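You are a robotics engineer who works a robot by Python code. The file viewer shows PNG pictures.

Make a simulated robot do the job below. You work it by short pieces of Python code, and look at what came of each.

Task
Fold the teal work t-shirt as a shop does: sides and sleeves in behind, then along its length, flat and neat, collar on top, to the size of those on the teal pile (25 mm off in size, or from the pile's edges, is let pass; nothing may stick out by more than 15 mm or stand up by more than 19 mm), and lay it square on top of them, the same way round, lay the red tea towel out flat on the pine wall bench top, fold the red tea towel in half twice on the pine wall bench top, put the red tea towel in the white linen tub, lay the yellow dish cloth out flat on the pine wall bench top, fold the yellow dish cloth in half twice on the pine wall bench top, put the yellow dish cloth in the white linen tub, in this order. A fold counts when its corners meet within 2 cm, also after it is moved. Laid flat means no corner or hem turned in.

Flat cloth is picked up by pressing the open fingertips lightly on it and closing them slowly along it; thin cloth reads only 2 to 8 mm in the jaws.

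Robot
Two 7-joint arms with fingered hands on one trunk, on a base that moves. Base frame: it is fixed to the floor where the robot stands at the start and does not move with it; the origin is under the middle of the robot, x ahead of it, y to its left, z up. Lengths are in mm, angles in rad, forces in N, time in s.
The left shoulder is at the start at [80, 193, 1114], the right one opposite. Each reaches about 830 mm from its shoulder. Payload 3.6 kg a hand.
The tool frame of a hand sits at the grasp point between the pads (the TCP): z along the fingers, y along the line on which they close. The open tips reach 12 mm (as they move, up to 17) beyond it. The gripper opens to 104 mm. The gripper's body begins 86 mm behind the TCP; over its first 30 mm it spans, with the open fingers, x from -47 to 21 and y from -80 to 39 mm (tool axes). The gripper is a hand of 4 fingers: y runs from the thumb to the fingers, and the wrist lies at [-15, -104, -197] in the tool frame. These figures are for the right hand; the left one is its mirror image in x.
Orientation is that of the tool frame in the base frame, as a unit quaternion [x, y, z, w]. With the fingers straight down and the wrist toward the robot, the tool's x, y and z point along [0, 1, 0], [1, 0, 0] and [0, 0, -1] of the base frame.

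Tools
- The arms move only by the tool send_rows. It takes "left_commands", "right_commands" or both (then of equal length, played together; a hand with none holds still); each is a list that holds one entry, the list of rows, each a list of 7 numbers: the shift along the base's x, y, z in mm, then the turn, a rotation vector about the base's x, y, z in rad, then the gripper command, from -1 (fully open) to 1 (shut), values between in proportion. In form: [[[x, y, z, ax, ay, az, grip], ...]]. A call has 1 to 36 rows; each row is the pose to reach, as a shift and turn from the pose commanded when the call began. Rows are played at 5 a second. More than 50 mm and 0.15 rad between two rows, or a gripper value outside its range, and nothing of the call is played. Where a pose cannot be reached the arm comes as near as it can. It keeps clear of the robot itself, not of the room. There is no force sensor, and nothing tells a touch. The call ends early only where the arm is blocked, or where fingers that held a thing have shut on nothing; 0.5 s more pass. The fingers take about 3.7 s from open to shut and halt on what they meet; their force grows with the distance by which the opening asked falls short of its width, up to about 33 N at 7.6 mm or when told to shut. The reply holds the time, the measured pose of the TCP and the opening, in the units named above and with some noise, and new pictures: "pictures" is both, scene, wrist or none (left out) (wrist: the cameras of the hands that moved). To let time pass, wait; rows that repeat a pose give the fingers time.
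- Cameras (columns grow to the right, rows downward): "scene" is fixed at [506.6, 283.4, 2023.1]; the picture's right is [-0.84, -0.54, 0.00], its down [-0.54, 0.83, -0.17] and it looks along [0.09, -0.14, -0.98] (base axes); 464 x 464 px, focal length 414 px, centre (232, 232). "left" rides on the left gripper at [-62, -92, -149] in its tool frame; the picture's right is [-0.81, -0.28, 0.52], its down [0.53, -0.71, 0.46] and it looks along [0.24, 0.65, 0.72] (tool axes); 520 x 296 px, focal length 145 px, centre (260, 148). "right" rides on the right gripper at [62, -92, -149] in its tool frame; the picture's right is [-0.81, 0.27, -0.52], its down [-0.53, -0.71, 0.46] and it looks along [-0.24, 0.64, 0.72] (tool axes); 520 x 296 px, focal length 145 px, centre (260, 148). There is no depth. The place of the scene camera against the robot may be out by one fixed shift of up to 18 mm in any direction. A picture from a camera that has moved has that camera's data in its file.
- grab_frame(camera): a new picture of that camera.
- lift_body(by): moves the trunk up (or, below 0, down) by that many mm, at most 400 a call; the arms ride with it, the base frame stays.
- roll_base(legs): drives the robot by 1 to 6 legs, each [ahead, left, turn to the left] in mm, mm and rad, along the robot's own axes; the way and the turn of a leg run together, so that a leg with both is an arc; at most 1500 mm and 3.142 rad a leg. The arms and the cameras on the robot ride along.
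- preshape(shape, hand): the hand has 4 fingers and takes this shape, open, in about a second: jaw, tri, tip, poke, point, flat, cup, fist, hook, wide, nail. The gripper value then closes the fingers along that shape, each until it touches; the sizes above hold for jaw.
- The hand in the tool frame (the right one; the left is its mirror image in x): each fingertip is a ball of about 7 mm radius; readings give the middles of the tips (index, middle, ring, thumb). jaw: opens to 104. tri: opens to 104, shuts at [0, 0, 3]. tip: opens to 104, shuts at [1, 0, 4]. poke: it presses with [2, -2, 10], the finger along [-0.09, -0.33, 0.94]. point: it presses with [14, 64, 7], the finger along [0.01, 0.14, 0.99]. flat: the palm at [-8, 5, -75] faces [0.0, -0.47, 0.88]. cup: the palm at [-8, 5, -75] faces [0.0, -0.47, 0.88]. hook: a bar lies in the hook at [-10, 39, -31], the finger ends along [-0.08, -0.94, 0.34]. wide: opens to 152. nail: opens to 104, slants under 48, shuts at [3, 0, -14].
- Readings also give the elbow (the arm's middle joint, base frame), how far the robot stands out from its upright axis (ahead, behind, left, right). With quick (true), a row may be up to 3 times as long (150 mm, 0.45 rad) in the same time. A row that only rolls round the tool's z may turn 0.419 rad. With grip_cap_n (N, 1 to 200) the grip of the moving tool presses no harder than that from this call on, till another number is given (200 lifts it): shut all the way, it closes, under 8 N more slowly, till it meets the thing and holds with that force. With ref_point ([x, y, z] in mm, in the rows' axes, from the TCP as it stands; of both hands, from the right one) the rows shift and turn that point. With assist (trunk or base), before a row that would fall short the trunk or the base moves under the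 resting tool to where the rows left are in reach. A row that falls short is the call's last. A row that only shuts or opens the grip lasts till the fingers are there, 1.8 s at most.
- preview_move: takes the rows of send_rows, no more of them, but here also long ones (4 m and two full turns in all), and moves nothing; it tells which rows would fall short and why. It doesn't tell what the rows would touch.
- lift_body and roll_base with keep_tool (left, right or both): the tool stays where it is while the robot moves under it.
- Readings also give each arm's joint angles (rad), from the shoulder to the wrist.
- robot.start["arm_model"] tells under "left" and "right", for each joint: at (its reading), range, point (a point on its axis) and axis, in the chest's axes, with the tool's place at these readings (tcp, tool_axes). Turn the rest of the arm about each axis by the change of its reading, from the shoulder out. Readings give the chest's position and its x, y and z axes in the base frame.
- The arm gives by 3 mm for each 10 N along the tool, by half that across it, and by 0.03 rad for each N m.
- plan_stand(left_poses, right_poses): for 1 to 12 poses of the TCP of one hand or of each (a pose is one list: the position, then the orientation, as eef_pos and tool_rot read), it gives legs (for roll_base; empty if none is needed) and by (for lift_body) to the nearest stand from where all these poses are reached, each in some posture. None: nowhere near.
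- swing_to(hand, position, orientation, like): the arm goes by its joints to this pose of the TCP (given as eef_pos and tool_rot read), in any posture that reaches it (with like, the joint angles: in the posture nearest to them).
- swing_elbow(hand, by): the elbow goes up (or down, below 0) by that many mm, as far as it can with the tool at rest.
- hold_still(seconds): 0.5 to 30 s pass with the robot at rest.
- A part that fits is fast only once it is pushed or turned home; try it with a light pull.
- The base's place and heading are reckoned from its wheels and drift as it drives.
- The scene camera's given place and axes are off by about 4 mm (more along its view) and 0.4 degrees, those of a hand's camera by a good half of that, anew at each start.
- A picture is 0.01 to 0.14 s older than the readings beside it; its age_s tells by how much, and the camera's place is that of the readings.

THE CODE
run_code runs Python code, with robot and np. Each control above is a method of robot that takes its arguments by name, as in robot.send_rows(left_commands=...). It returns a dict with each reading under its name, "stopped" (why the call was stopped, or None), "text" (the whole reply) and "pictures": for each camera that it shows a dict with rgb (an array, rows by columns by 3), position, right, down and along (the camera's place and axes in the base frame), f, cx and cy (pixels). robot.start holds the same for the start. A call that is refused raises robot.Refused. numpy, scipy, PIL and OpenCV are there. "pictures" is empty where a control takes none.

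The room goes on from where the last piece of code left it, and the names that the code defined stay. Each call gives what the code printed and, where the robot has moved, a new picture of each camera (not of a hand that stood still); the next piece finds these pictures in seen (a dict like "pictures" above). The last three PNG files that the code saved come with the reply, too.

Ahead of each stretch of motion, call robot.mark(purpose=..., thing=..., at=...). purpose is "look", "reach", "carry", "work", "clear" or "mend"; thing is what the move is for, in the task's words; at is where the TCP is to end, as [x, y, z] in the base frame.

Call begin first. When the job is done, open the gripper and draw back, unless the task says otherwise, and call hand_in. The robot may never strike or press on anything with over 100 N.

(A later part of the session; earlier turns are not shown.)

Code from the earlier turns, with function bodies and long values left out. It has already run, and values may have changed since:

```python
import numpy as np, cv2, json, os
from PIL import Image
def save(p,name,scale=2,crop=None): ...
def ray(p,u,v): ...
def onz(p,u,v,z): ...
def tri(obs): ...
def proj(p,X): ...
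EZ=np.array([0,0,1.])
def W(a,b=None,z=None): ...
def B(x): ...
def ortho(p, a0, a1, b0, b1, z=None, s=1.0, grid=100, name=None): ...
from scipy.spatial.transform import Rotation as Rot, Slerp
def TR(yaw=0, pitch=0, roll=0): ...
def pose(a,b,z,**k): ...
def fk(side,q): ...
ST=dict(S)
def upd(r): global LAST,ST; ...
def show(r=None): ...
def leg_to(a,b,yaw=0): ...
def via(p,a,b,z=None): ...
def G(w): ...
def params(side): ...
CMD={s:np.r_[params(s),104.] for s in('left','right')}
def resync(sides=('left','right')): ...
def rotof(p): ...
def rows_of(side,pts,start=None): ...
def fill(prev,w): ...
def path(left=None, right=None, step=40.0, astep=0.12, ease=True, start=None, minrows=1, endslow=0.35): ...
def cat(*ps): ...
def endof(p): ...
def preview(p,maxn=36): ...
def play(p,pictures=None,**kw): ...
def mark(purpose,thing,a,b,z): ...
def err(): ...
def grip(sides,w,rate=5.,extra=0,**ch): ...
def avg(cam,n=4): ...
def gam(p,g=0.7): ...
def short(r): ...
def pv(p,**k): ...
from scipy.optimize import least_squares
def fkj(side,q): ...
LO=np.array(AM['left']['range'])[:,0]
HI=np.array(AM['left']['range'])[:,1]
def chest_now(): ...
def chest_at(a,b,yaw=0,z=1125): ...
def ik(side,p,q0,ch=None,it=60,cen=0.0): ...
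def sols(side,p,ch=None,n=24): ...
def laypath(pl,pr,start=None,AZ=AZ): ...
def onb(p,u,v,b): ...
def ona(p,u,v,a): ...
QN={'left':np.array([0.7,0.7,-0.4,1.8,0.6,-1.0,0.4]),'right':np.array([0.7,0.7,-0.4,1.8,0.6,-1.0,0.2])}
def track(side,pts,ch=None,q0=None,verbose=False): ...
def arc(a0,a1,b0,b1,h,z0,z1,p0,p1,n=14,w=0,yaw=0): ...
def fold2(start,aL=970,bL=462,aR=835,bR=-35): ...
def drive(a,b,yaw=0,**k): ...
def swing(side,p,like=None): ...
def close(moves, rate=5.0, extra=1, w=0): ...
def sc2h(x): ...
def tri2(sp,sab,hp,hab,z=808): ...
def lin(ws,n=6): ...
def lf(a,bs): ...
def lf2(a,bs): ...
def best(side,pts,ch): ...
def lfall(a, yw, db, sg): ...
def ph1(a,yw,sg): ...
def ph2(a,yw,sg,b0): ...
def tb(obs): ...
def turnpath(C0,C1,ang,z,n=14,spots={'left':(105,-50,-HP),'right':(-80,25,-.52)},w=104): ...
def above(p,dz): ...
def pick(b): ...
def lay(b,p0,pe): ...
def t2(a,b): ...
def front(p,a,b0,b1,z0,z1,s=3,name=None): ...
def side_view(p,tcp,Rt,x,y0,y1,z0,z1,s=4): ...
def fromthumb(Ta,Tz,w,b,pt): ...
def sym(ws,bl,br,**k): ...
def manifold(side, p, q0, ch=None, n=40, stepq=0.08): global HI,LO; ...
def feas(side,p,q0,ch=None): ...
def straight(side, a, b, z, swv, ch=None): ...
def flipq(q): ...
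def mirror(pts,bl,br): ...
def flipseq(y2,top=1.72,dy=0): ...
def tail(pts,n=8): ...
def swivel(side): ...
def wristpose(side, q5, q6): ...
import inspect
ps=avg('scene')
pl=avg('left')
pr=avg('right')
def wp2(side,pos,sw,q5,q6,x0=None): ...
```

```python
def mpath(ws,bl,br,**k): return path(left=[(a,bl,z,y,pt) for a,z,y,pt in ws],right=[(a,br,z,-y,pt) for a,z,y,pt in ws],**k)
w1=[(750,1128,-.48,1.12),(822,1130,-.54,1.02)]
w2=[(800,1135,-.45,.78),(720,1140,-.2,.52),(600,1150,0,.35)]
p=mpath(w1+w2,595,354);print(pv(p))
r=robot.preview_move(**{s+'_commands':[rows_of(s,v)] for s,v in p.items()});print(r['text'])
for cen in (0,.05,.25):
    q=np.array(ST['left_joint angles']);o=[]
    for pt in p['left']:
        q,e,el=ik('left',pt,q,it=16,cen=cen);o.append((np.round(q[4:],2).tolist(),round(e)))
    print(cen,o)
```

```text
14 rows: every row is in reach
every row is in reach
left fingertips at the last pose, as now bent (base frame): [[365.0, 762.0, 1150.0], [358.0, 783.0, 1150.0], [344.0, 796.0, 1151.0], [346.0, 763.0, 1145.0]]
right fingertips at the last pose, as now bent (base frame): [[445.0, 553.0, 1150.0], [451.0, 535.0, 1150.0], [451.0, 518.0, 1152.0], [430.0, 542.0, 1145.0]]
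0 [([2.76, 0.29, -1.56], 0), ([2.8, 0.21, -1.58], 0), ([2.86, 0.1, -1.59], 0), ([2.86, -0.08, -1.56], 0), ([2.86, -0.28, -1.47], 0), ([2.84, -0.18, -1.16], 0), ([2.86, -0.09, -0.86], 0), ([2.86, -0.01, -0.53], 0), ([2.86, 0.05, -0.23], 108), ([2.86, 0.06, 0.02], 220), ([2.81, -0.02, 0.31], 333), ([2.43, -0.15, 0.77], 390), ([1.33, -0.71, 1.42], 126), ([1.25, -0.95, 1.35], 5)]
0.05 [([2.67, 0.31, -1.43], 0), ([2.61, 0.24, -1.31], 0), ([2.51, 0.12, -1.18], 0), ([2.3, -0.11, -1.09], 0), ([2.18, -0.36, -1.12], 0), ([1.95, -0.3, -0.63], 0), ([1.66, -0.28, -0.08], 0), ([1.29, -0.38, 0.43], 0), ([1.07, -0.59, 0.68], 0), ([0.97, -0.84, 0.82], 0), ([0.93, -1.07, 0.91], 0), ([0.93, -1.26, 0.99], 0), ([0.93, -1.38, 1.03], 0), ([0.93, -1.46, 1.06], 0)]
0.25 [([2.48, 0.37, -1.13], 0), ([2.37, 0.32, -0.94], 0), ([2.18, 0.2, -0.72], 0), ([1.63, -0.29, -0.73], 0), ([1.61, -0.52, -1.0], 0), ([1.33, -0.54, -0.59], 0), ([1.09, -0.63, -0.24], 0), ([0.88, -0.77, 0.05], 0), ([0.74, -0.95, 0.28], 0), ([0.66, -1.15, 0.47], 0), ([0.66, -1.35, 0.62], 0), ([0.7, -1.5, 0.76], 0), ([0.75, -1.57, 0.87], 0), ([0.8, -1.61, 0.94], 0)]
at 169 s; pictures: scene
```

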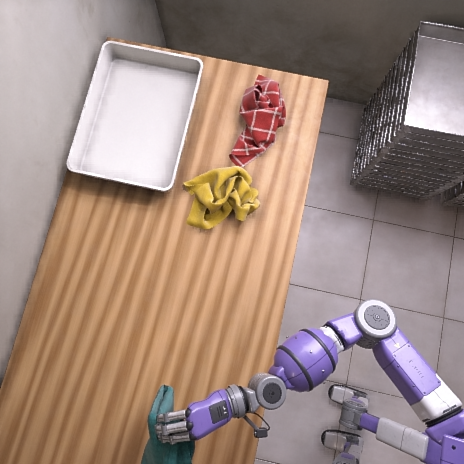

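```python
mark('carry','teal work t-shirt',822,595,1130)
r=play(mpath(w1,595,354,step=32),pictures='wrist');show()
```

```text
left abz [ 821.8  594.7 1130.9] w 3.1 y [0.45, -0.27, 0.85] z [0.73, -0.44, -0.52] q [1.96, 0.39, -1.05, 0.68, 2.45, -0.32, -1.29] elb [ 354.2  761.  1106. ]
right abz [ 822.1  354.4 1129.7] w 5.2 y [0.45, 0.27, 0.85] z [0.73, 0.44, -0.52] q [1.95, 0.35, -0.97, 0.63, 2.38, -0.37, -1.29] elb [ 353.9  198.9 1104. ]
base ab [-19.9 478. ] head -0.008 chest [  37.5  476.8 1144.6] travel [-368.0, 168.0] t 171.5 stopped None
at 171 s; pictures: scene, right, left
```

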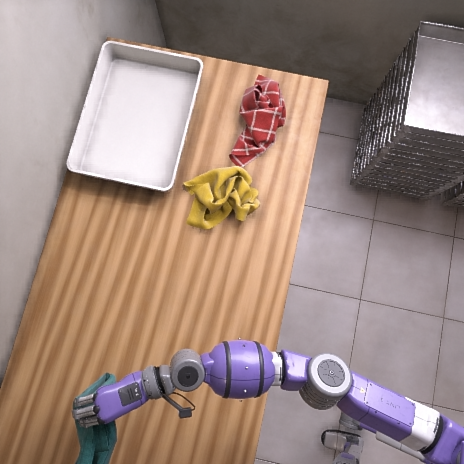

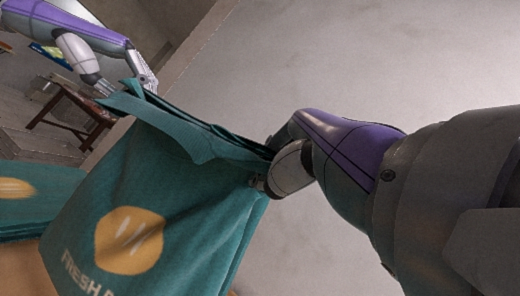

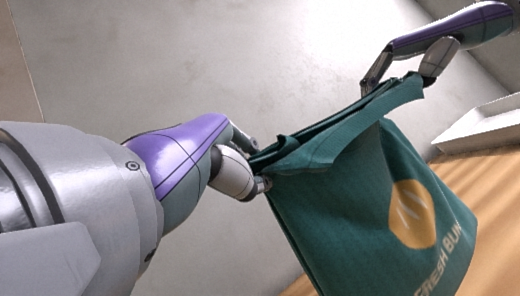

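```python
w2=[(805,1135,-.46,.74),(700,1143,-.18,.48),(520,1150,0,.35)]
p=path(left=[(805,595,1135,-.46,.74),(700,596,1143,-.18,.48),(520,597,1150,0,.35)],right=[(805,354,1135,.46,.74),(700,353,1143,.18,.48),(520,352,1150,0,.35)],step=35,astep=.1)
print(pv(p))
mark('carry','teal work t-shirt',520,597,1150)
r=play(p,pictures='wrist');show()
```

```text
14 rows: every row is in reach
left abz [ 520.2  597.8 1150. ] w 2.6 y [0.94, 0.0, 0.34] z [0.34, 0.0, -0.94] q [2.89, 0.81, -1.9, 2.12, 1.17, -1.25, 1.41] elb [ 231.   873.7 1295. ]
right abz [ 520.5  351.3 1150.1] w 4.4 y [0.94, -0.0, 0.34] z [0.34, 0.0, -0.94] q [2.89, 0.8, -1.91, 2.11, 1.18, -1.24, 1.4] elb [ 225.8   77.3 1295. ]
base ab [-19.9 478. ] head -0.008 chest [  37.6  476.8 1145.3] travel [-368.0, 168.0] t 176.1 stopped None
at 176 s; pictures: scene, right, left
```

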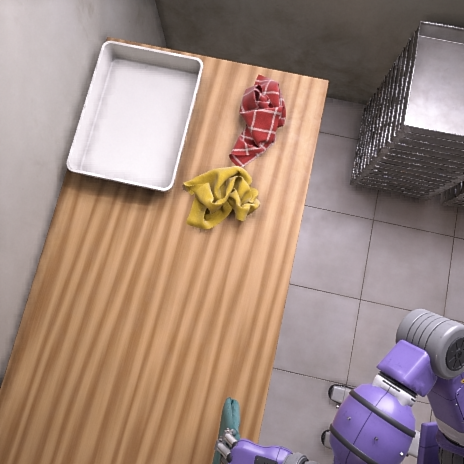

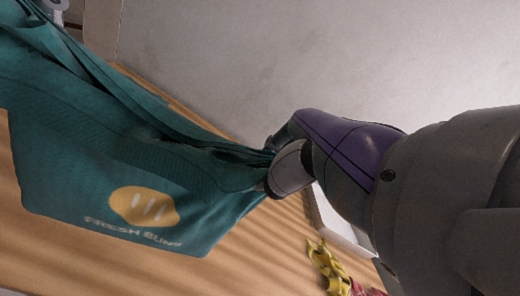

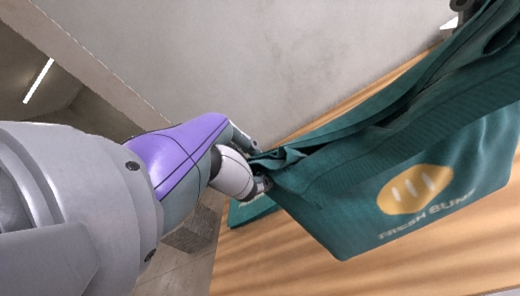

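```python
pl=avg('left');pr=avg('right')
save(gam(pl) if False else pl,'l.png',3)
ortho(pl,-100,1300,500,2000,z=0,s=.6,name='floor.png')
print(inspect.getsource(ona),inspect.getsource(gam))
dz=-230
p=sym([(730+dz,1108,.35),(800+dz,1010,.35),(900+dz,910,.32),(993+dz,850,.3)],597,352)
print(pv(p))
a=ortho(pl,600,1200,600,1100,z=828,s=1.5,name='pile.png')
```

```text
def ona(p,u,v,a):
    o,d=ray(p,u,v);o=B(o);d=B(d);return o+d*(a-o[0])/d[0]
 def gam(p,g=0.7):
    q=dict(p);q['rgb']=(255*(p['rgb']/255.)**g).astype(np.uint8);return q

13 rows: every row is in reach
at 178 s; pictures: scene, l.png, floor.png, pile.png
```

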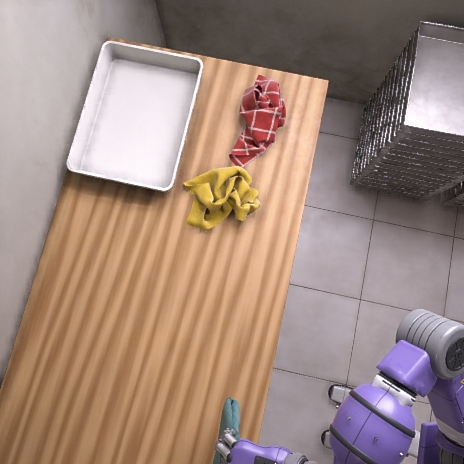

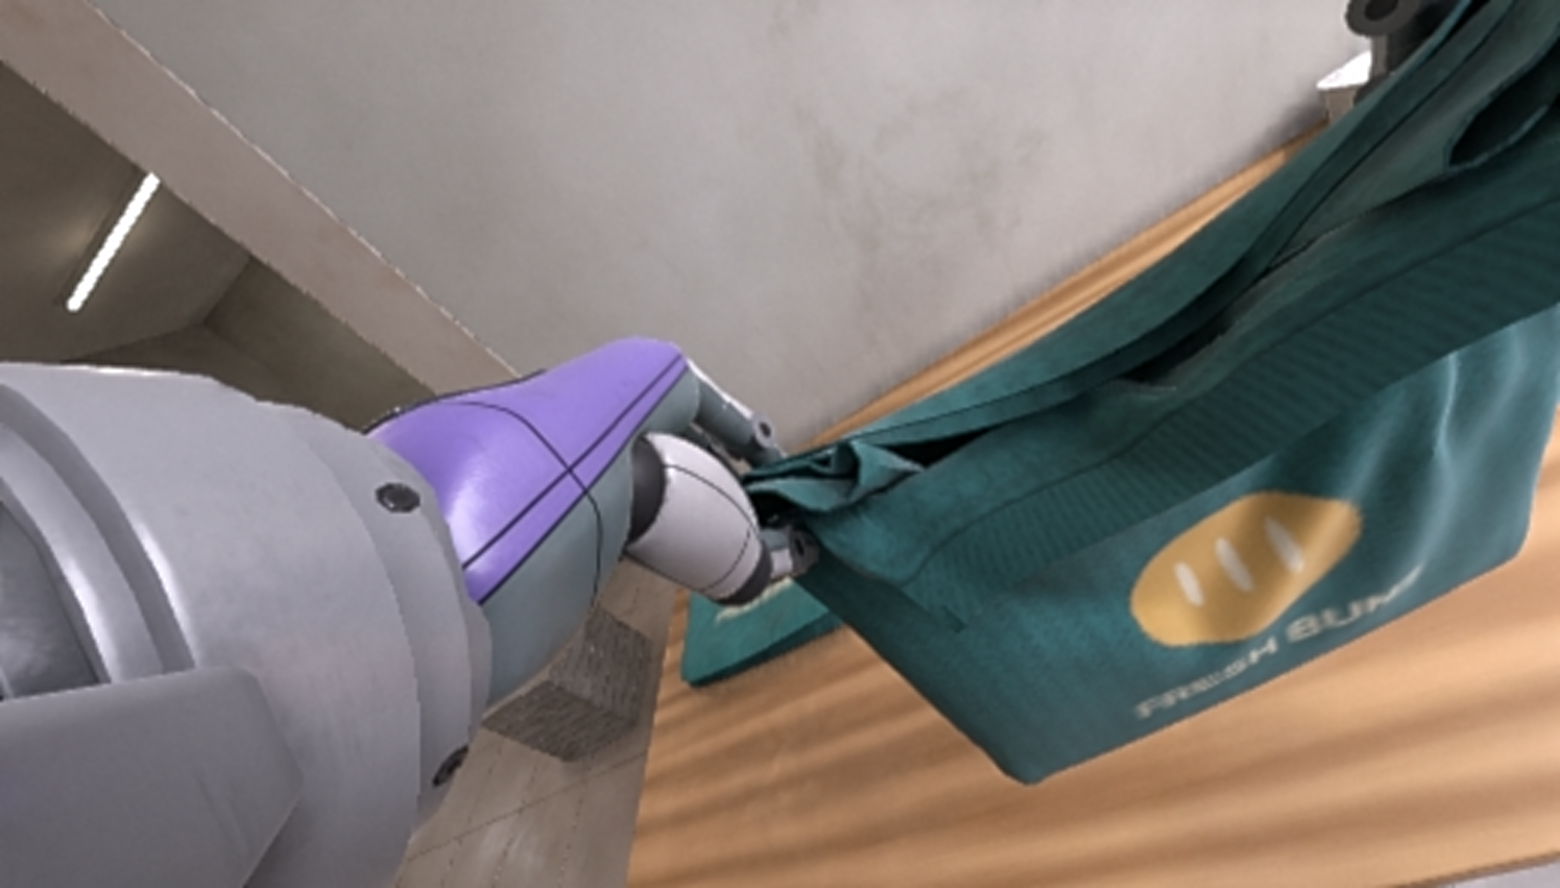

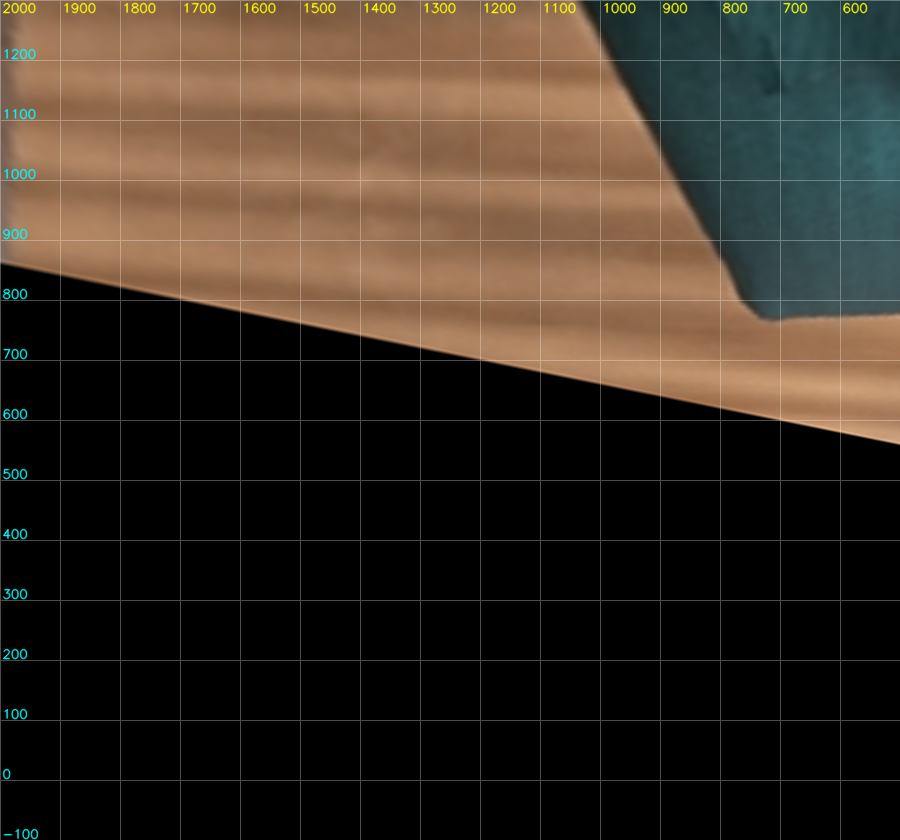

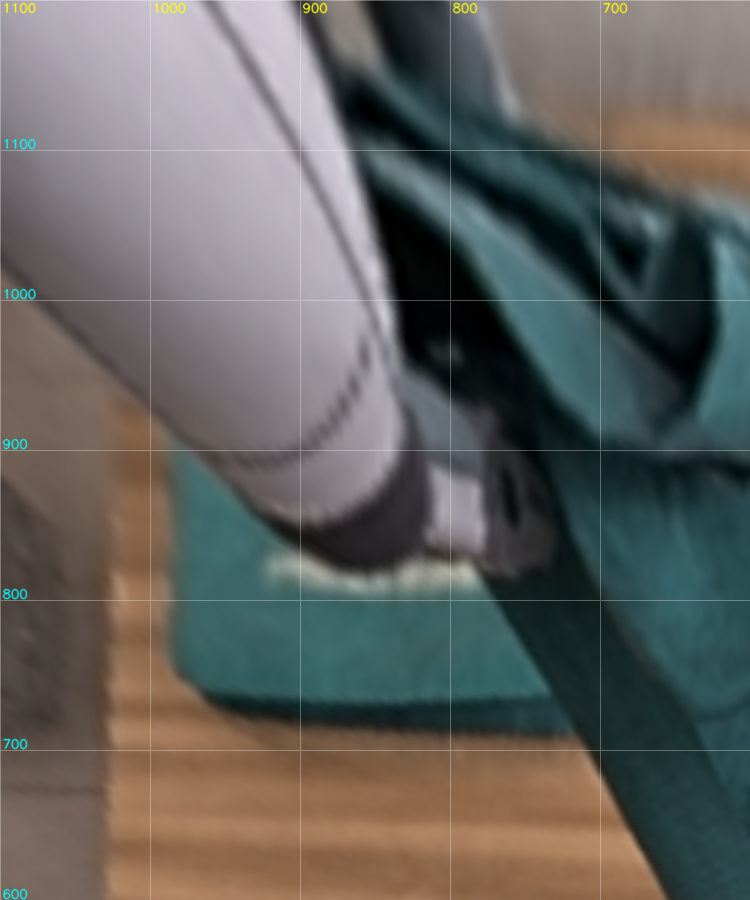

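```python
mark('carry','teal work t-shirt',730,980,1150)
r=drive(195,863,-0.015);show()
pl=avg('left');pr=avg('right')
save(pl,'l.png',2);save(pr,'r.png',2)
a=ortho(pl,600,1150,620,1120,z=828,s=1.5);b=ortho(pr,600,1150,620,1120,z=828,s=1.5)
Image.fromarray(np.hstack([a,b])).save('pile.png')
```

```text
left abz [ 734.4  972.3 1149.8] w 2.6 y [0.94, -0.01, 0.34] z [0.34, -0.01, -0.94] q [2.89, 0.8, -1.9, 2.12, 1.18, -1.25, 1.41] elb [ 448.9 1253.2 1294.9]
right abz [ 729.9  726.5 1149.3] w 4.4 y [0.94, -0.02, 0.34] z [0.34, -0.01, -0.94] q [2.89, 0.8, -1.91, 2.11, 1.18, -1.24, 1.4] elb [ 429.7  456.8 1295. ]
base ab [187.1 861.1] head -0.022 chest [ 249.3  860.1 1145.2] travel [-368.0, 168.0] t 181.5 stopped None
at 182 s; pictures: scene, right, left, l.png, r.png, pile.png
```

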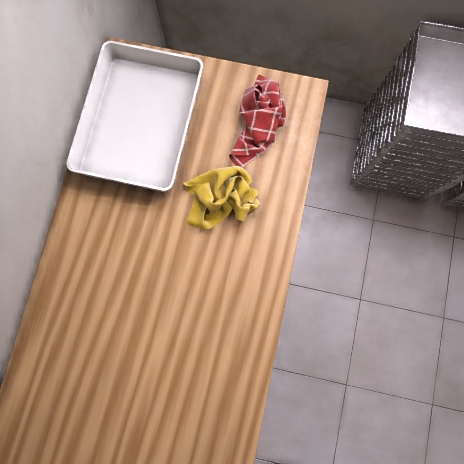

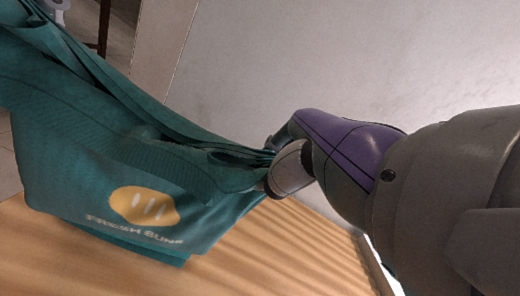

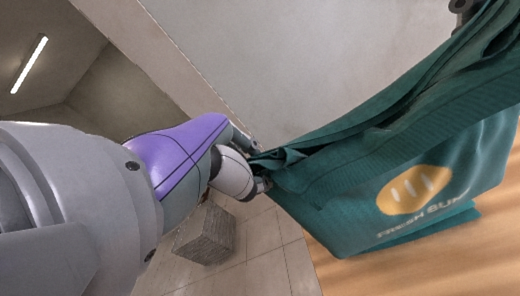

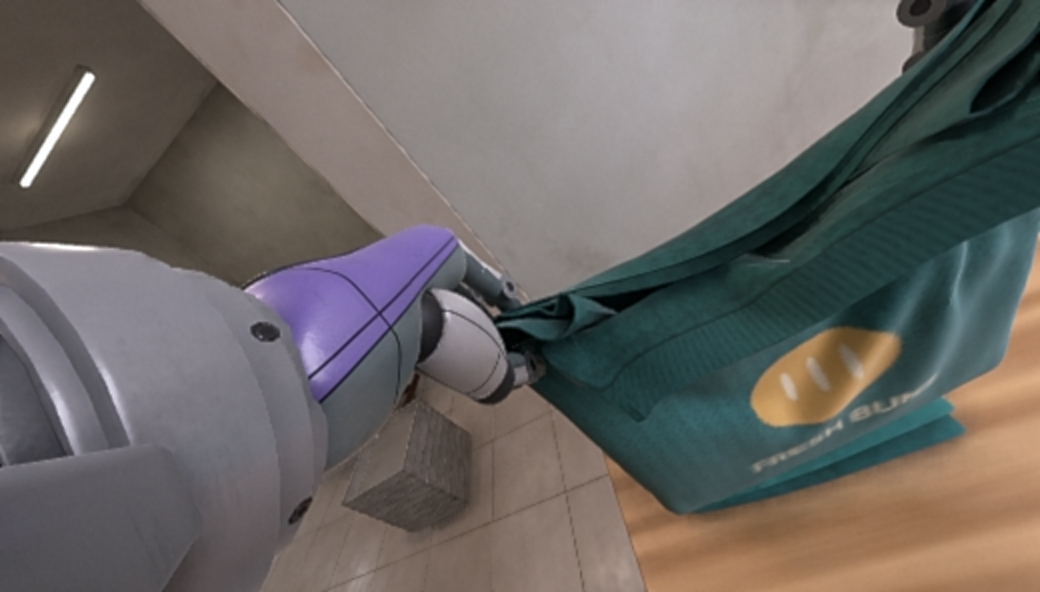

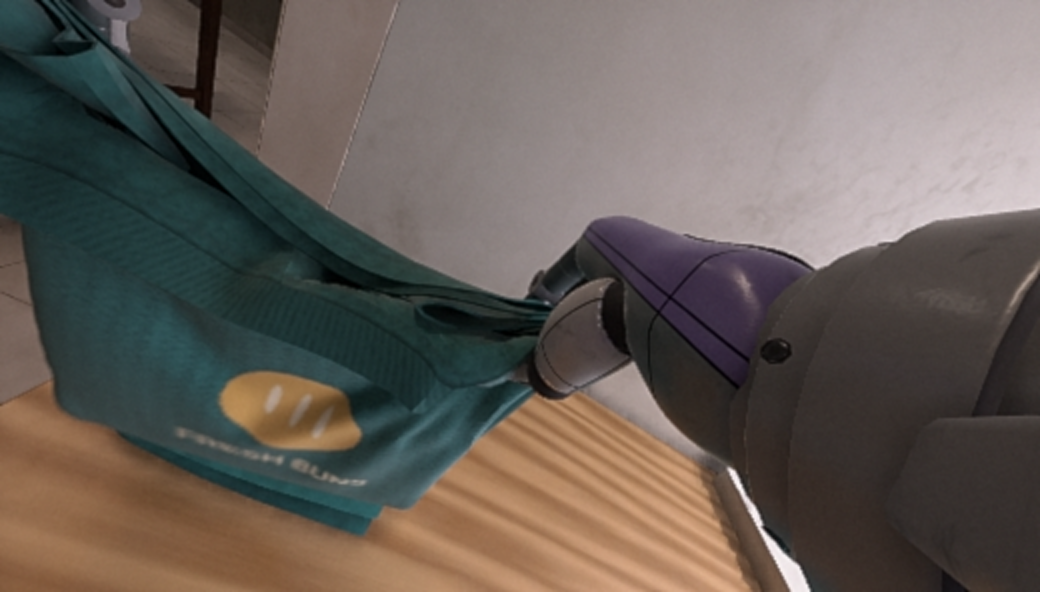

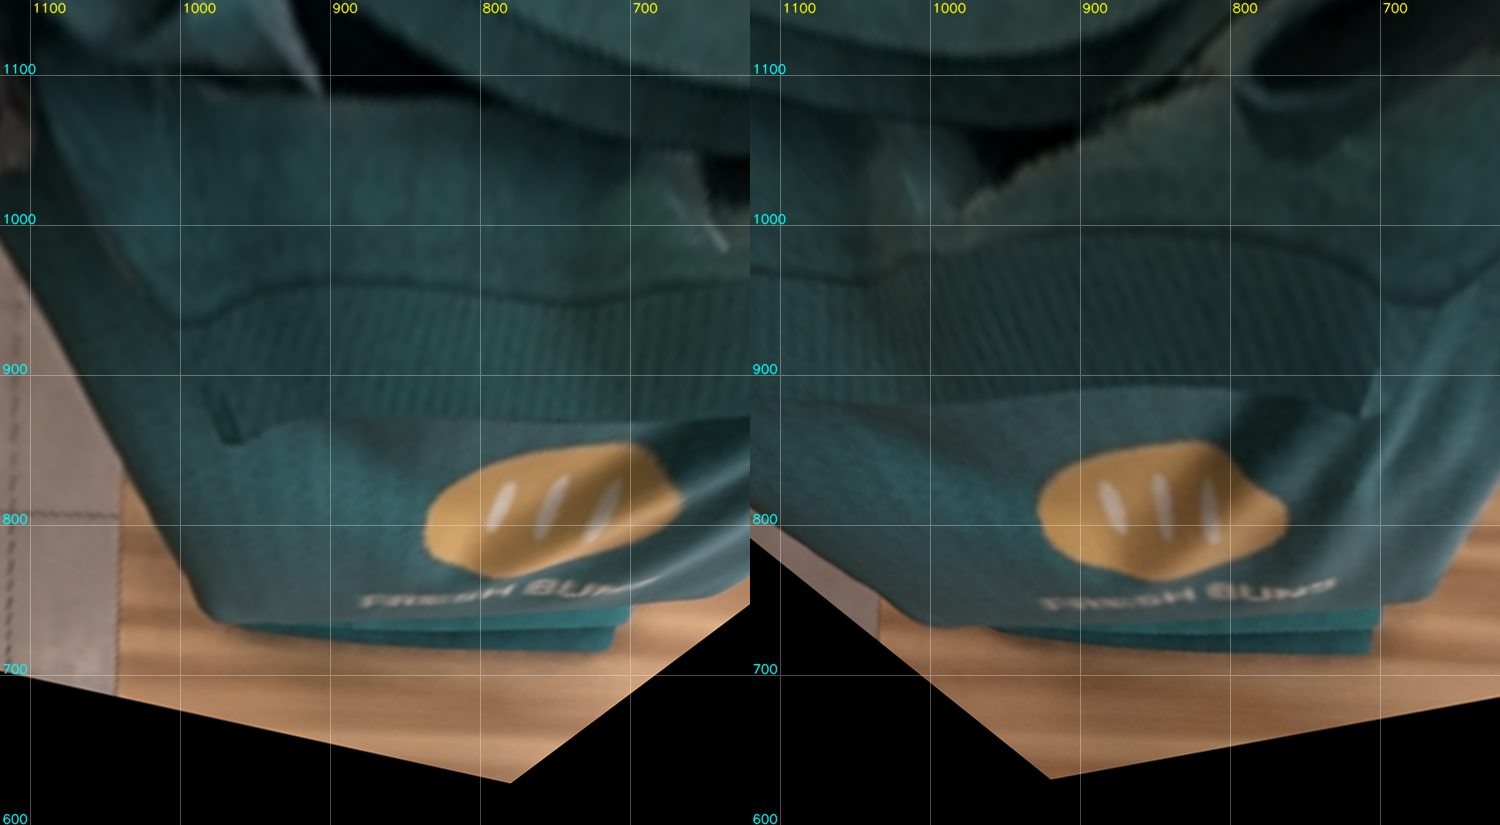

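```python
save(gam(pl),'l.png',6,crop=(310,150,520,280));save(gam(pr),'r.png',6,crop=(10,170,240,290))
for n,l,r_ in [('pile top R',(952,404),(380,512)),('pile low R',(963,432),(363,534)),('hang L',(682,515),(62,412)),('hang R',(1000,365),(408,510))]:
    x,e=tri([(pl,l[0]/2,l[1]/2),(pr,r_[0]/2,r_[1]/2)]);print(n,B(x),e)
```

```text
pile top R [738.6 699.8 828.4] [0.6, 0.6]
pile low R [725.6 702.  796.2] [0.6, 0.6]
hang L [706.1 961.3 910.4] [1.1, 1.1]
hang R [725.9 686.8 896.6] [0.7, 0.7]
at 182 s; pictures: l.png, r.png
```

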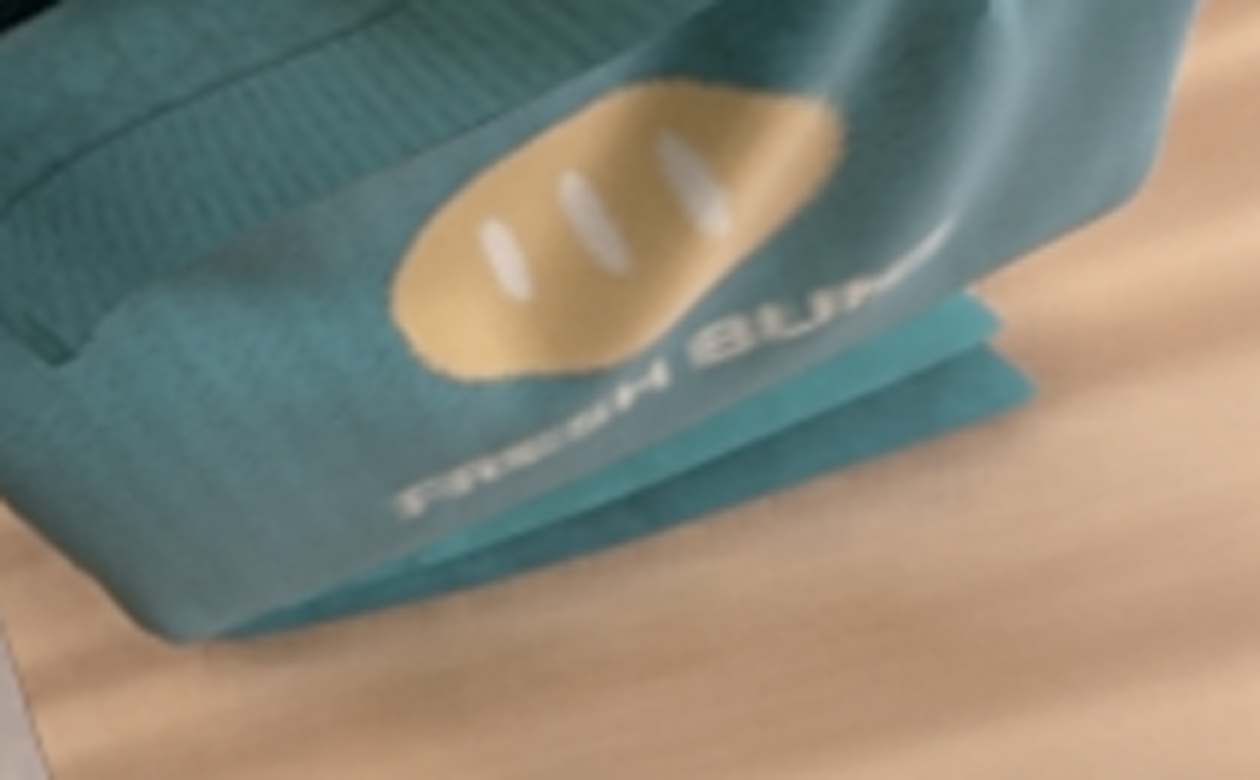

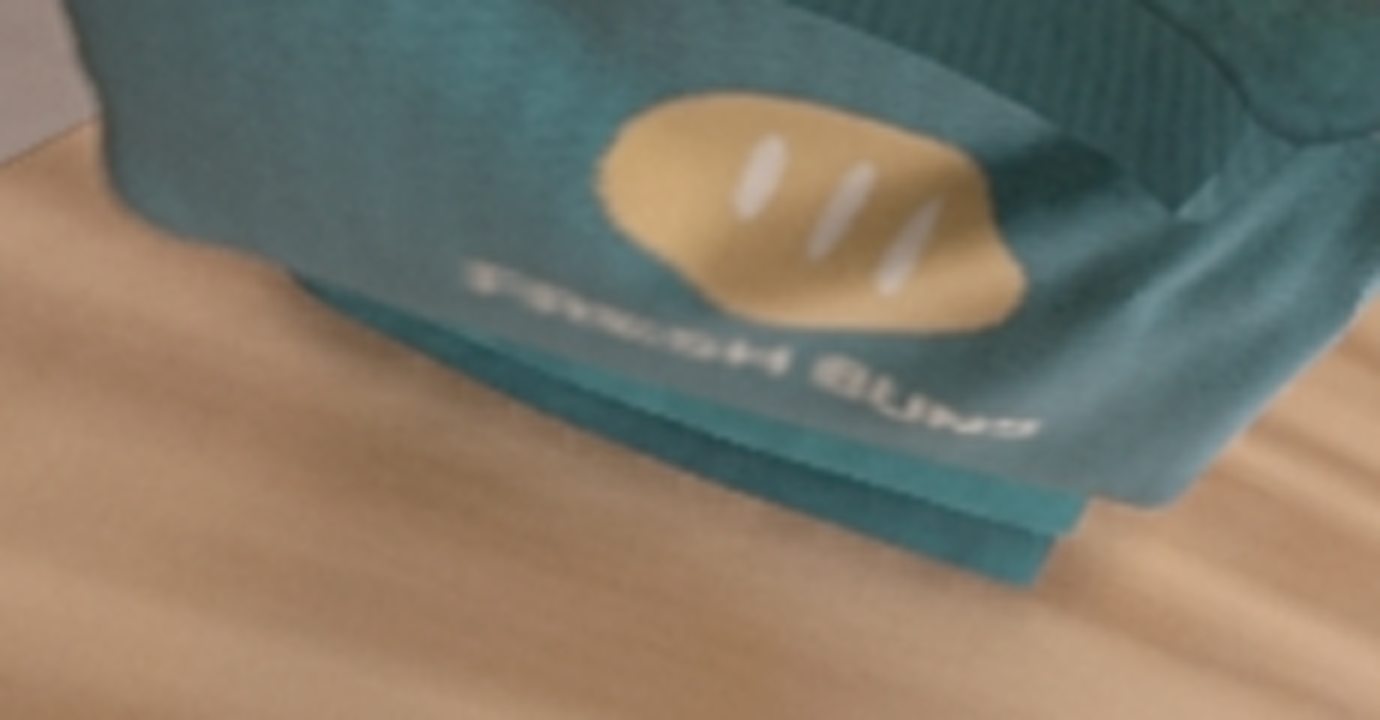

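```python
def L6(u,v):return (pl,310+u/6,150+v/6)
def R6(u,v):return (pr,10+u/6,170+v/6)
for n,l,r_ in [('mid stripe',(597,222),(842,210)),('left stripe',(503,260),(762,178)),('right stripe',(697,187),(908,250)),('F',(415,500),(480,277)),('S',(945,232),(1035,428)),('H',(645,385),(760,355)),('B',(712,348),(838,372)),('botR',(1145,195),(1165,505)),('botL',(185,640),(120,205)),('pile top R',(1000,325),(1072,532)),('pile low R',(1037,395),(1028,587))]:
    print(n,*tb([L6(*l),R6(*r_)]))
a=front(gam(pl),722,640,1020,820,1170,s=2);b=front(gam(pr),722,640,1020,820,1170,s=2)
Image.fromarray(np.hstack([a,b])).save('f.png')
print(B(pl['position']),B(pr['position']))
```

```text
mid stripe [ 717.1  819.9 1012.4] [0.2, 0.2]
left stripe [ 719.   839.2 1009.4] [0.7, 0.7]
right stripe [ 713.6  801.7 1014.7] [0.5, 0.5]
F [704.6 883.9 948.3] [1.1, 1.1]
S [716.5 746.  943.8] [0.5, 0.5]
H [709.9 821.1 945.7] [0.9, 0.9]
B [713.3 802.1 942.3] [0.6, 0.6]
botR [725.2 688.1 899.8] [0.2, 0.2]
botL [704.4 959.5 919.9] [0.9, 0.9]
pile top R [737.3 698.3 819.1] [0.5, 0.5]
pile low R [723.3 702.4 800.5] [1.1, 1.1]
[ 593.2  910.6 1258.2] [ 591.2  787.6 1258.3]
at 182 s; pictures: f.png
```

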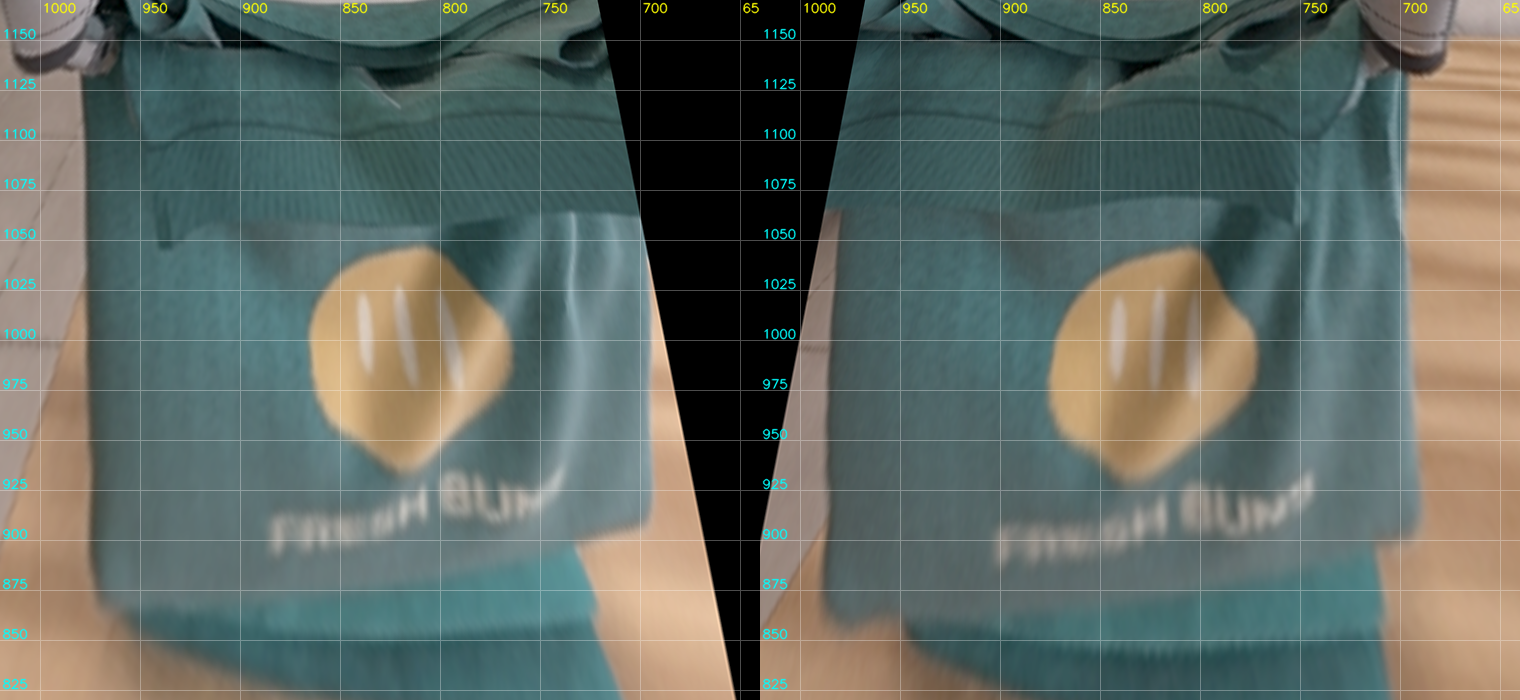

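```python
def camat(side,p):
    cur=pl if side=='left' else pr
    Rn=Rot.from_quat(ST[side+'_tool_rot']).as_matrix();x=np.array(ST[side+'_eef_pos'])
    Rq=rotof(np.array(p,float)).as_matrix();M=Rq@Rn.T
    q=dict(cur);q['position']=W(*p[:3])+M@(np.array(cur['position'])-x)
    for k in('right','down','along'):q[k]=M@np.array(cur[k])
    return q
cl=camat('left',[821.8,594.7,1130.9,-.54,1.02,0,0]);cr=camat('right',[822.1,354.4,1129.7,.54,1.02,0,0])
print(B(cl['position']),B(cr['position']))
print('logo',tb([(cl,415,195),(cr,131,236)]))
for a in (800,815,830,845):
    print(a,'botR',ona(cl,477,228,a),'S',ona(cl,460,233,a),'botL',ona(cr,38,243,a),'F',ona(cr,68,257,a))
print('botR on b',onb(cl,477,228,354-39),'botL on b',onb(cr,38,243,595-5))
```

```text
[ 637.   630.9 1128.7] [ 640.   313.3 1128.1]
logo (array([ 797.2,  435.7, 1004.8]), [3.6, 3.6])
800 botR [800.  385.5 929.5] S [800.  414.4 941.5] botL [800.  547.6 918.4] F [800.  495.1 935.9]
815 botR [815.  363.  911.2] S [815.  394.5 924.2] botL [815.  569.6 898.7] F [815.  512.2 917.8]
830 botR [830.  340.4 892.9] S [830.  374.6 907. ] botL [830.  591.5 879. ] F [830.  529.2 899.8]
845 botR [845.  317.8 874.5] S [845.  354.7 889.8] botL [845.  613.5 859.4] F [845.  546.3 881.8]
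botR on b [846.9 315.  872.3] botL on b [829.  590.  880.4]
at 182 s; pictures: none, as the robot has not moved
```

```python
p0=robot.start['pictures']['scene']
ortho(p0,400,1200,-300,700,z=803,s=1.3,name='start.png')
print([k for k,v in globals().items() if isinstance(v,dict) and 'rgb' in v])
import glob,os;print(sorted(glob.glob('*.png'),key=os.path.getmtime))
```

```text
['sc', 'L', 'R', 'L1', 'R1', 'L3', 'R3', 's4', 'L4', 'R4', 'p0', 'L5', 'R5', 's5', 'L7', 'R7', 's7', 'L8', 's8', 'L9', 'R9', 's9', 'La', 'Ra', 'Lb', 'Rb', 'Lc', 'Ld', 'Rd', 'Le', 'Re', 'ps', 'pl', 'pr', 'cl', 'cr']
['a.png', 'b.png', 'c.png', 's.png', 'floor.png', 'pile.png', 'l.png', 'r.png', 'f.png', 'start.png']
at 182 s; pictures: start.png
```

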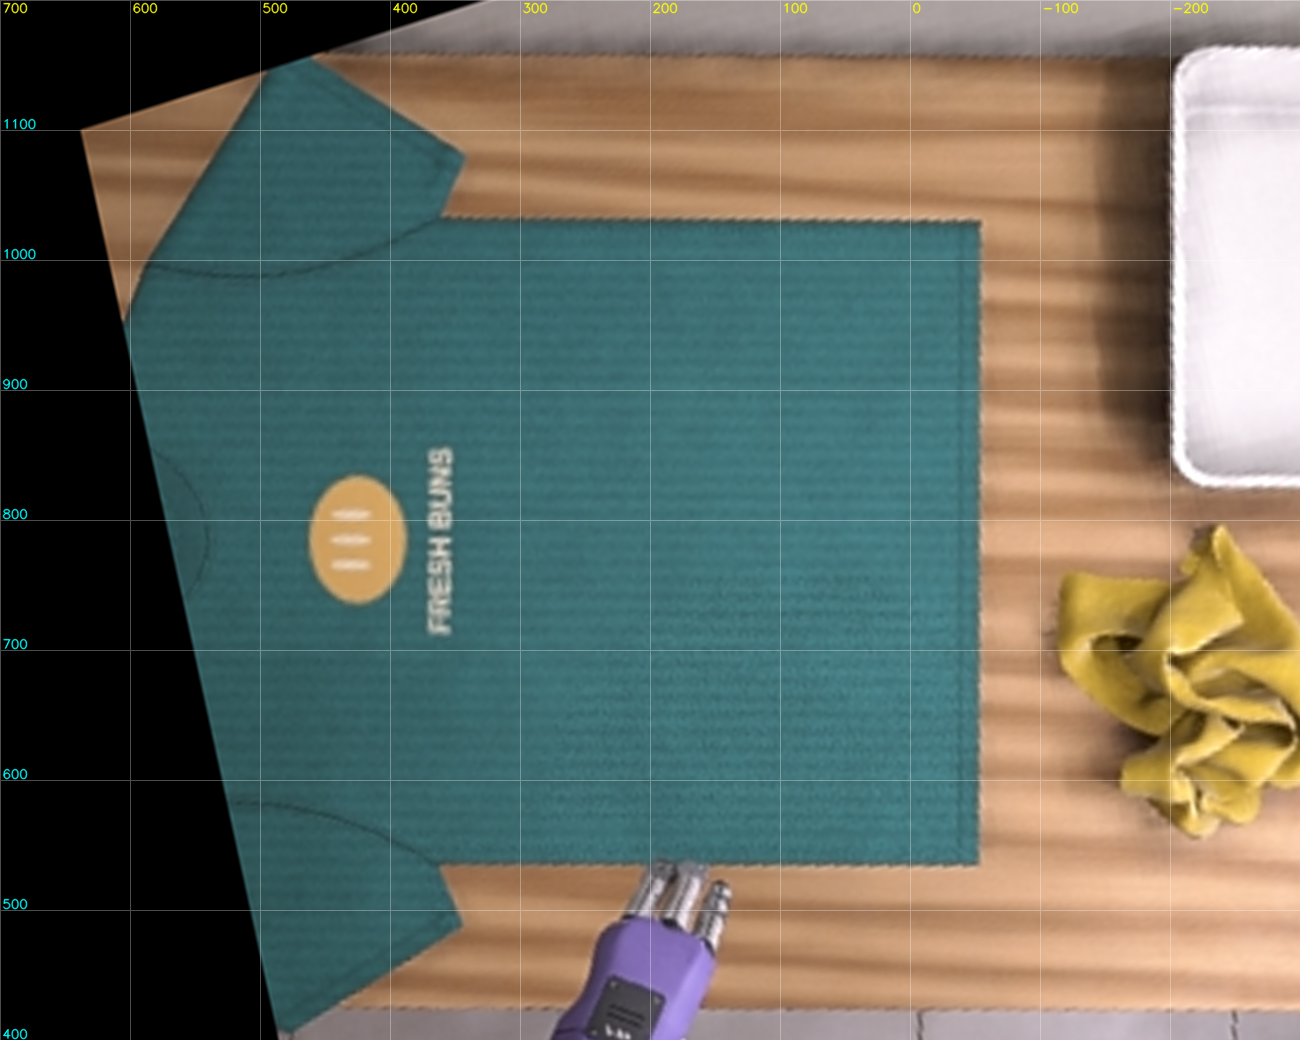

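```python
def lay(ws,**k):
    # ws: (a_mid, b_mid, z, heading, pitch, separation)
    return path(left=[(a-h*s/2,b+s/2,z,h,pt) for a,b,z,h,pt,s in ws],right=[(a+h*s/2,b-s/2,z,h,pt) for a,b,z,h,pt,s in ws],**k)
w=[(712,857,1096,-.025,.35,248),(738,857,1085,-.025,.35,248),(790,856,1066,-.025,.35,249)]
p=lay(w,step=16);print(pv(p))
print(pv(lay(w+[(880,853,970,-.025,.35,250),(1010,848,850,-.025,.35,250)])))
mark('carry','teal work t-shirt',793,980,1066)
r=play(p);show()
pl=avg('left');pr=avg('right');save(gam(pl),'l.png',2);save(gam(pr),'r.png',2)
a=ortho(gam(pl),650,950,640,1040,z=835,s=2,grid=50);b=ortho(gam(pr),650,950,640,1040,z=835,s=2,grid=50)
Image.fromarray(np.hstack([a,b])).save('pile.png')
```

```text
11 rows: every row is in reach
13 rows: every row is in reach
left abz [ 792.2  979.3 1066.5] w 2.6 y [0.94, -0.02, 0.34] z [0.34, -0.01, -0.94] q [2.52, 0.82, -1.81, 2.02, 0.88, -1.19, 1.39] elb [ 491.1 1254.4 1224. ]
right abz [ 785.8  730.3 1066.5] w 4.4 y [0.94, -0.03, 0.34] z [0.34, -0.01, -0.94] q [2.53, 0.76, -1.81, 2.01, 0.88, -1.22, 1.43] elb [ 482.   464.9 1229. ]
base ab [186.8 860.7] head -0.022 chest [ 248.3  858.8 1144.9] travel [-368.0, 168.0] t 185.8 stopped None
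at 186 s; pictures: scene, right, left, l.png, r.png, pile.png
```

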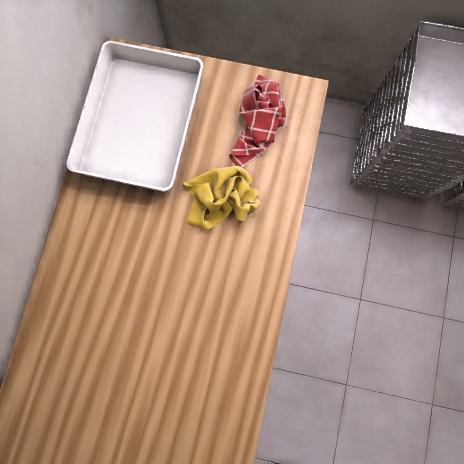

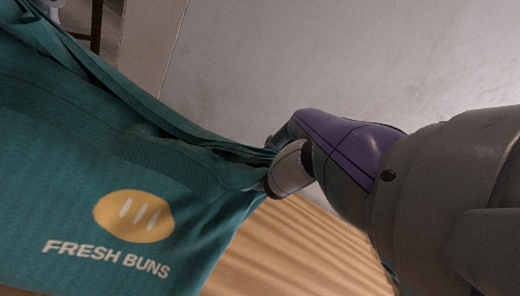

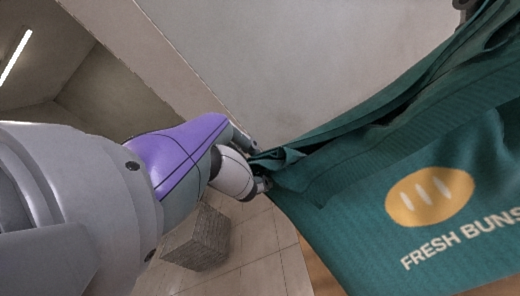

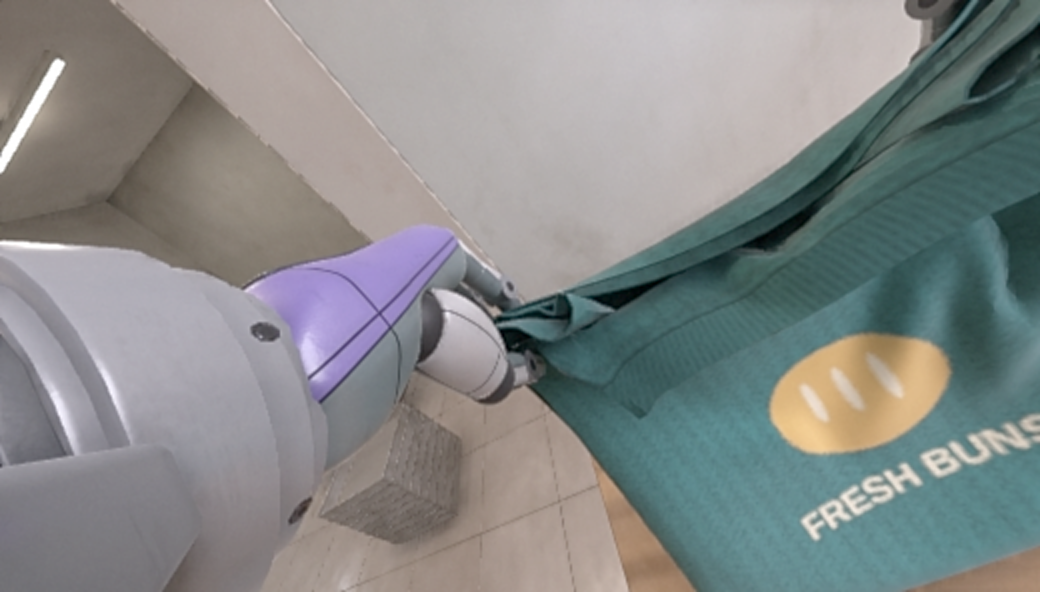

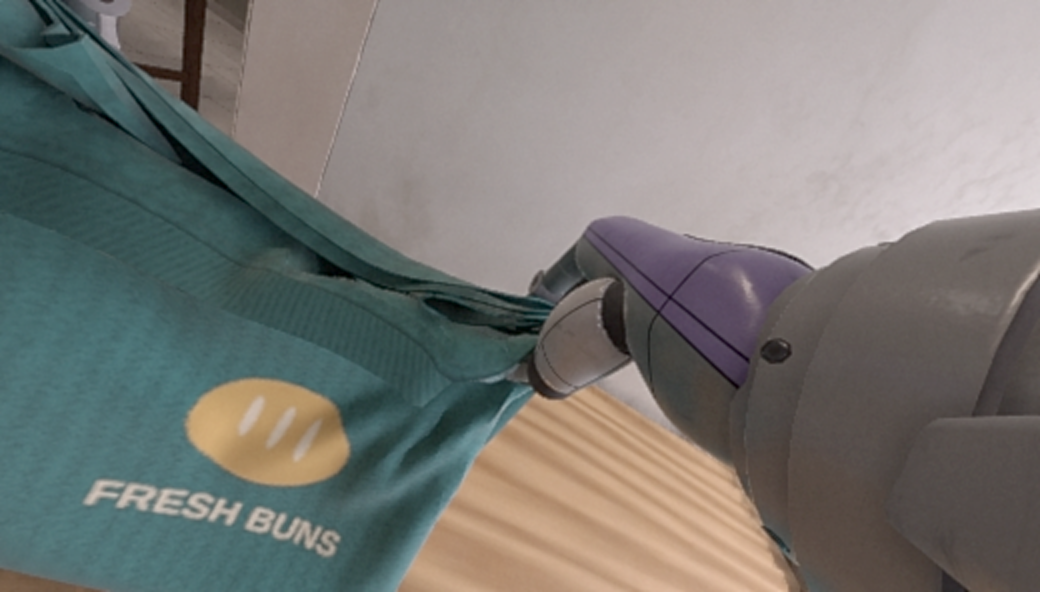

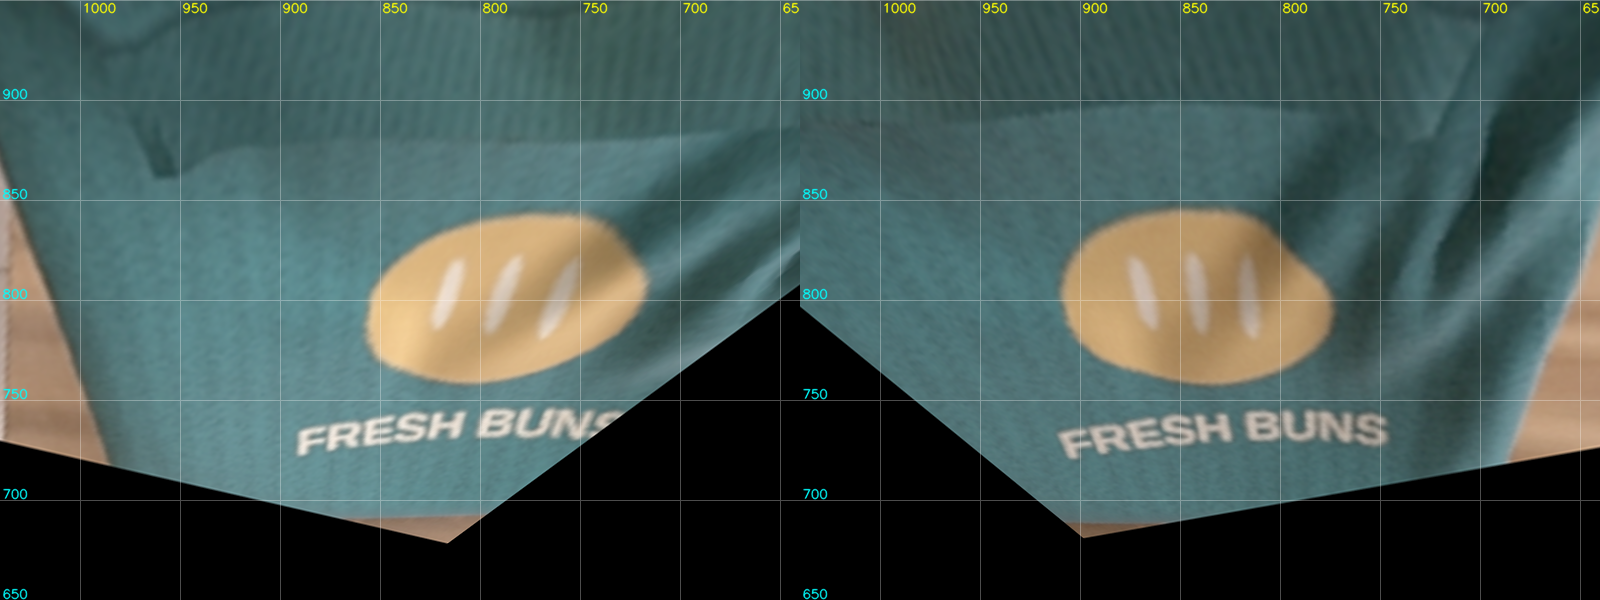

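```python
def o2(p,a1,b1,z,s,x,y):
    uv=proj(p,W(a1-y/s,b1-x/s,z));return (p,uv[0],uv[1])
for n,l,r_ in [('stripe',(503,295),(1197,293)),('F',(303,440),(1068,443)),('H',(448,425),(1215,428)),('B',(490,424),(1258,427)),('N',(575,426),(1340,428))]:
    print(n,*tb([o2(pl,950,1040,835,2,*l),o2(pr,950,1040,835,2,r_[0]-800,r_[1])]))
for z in (805,815,825,835):
    print(z,B(onz(pl,490,283.5,z)),B(onz(pr,30,291,z)),'edgeL',B(onz(pl,346,294,z)),'edgeR',B(onz(pr,200,294,z)))
```

```text
stripe [757.9 827.6 935.5] [0.0, 0.0]
F [719.6 892.4 876.5] [0.8, 0.8]
H [726.8 828.1 874.2] [0.8, 0.8]
B [727.5 809.1 873.1] [0.8, 0.8]
N [726.1 772.9 876.2] [0.6, 0.6]
805 [694.8 819.  805. ] [691.5 888.  805. ] edgeL [725.8 993.2 805. ] edgeR [727.3 673.9 805. ]
815 [693.7 821.8 815. ] [690.4 885.5 815. ] edgeL [723.8 991.3 815. ] edgeR [725.2 677.2 815. ]
825 [692.5 824.5 825. ] [689.2 882.9 825. ] edgeL [721.8 989.3 825. ] edgeR [723.1 680.4 825. ]
835 [691.3 827.3 835. ] [688.1 880.4 835. ] edgeL [719.8 987.3 835. ] edgeR [721.  683.7 835. ]
at 186 s; pictures: none, as the robot has not moved
```

```python
w=[(808,857,1084,-.025,.28,249),(830,857,1084,-.025,.22,250)]
p=lay(w,step=10);print(pv(p))
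mark('carry','teal work t-shirt',833,982,1084)
r=play(p);show()
pl=avg('left');pr=avg('right');save(gam(pl),'l.png',2);save(gam(pr),'r.png',2)
a=ortho(gam(pl),650,950,640,1040,z=835,s=2,grid=50);b=ortho(gam(pr),650,950,640,1040,z=835,s=2,grid=50)
Image.fromarray(np.hstack([a,b])).save('pile.png')
```

```text
7 rows: every row is in reach
left abz [ 831.9  981.3 1083.8] w 2.6 y [0.97, -0.02, 0.22] z [0.22, -0.0, -0.98] q [2.54, 0.71, -1.79, 1.72, 1.13, -1.15, 1.14] elb [ 508.3 1226.5 1237. ]
right abz [ 825.8  730.4 1084.5] w 4.4 y [0.97, -0.03, 0.22] z [0.22, -0.01, -0.97] q [2.54, 0.65, -1.79, 1.71, 1.13, -1.16, 1.19] elb [ 498.9  492.7 1241. ]
base ab [186.8 860.7] head -0.022 chest [ 248.2  858.9 1145.2] travel [-368.0, 168.0] t 188.6 stopped None
at 189 s; pictures: scene, right, left, l.png, r.png, pile.png
```

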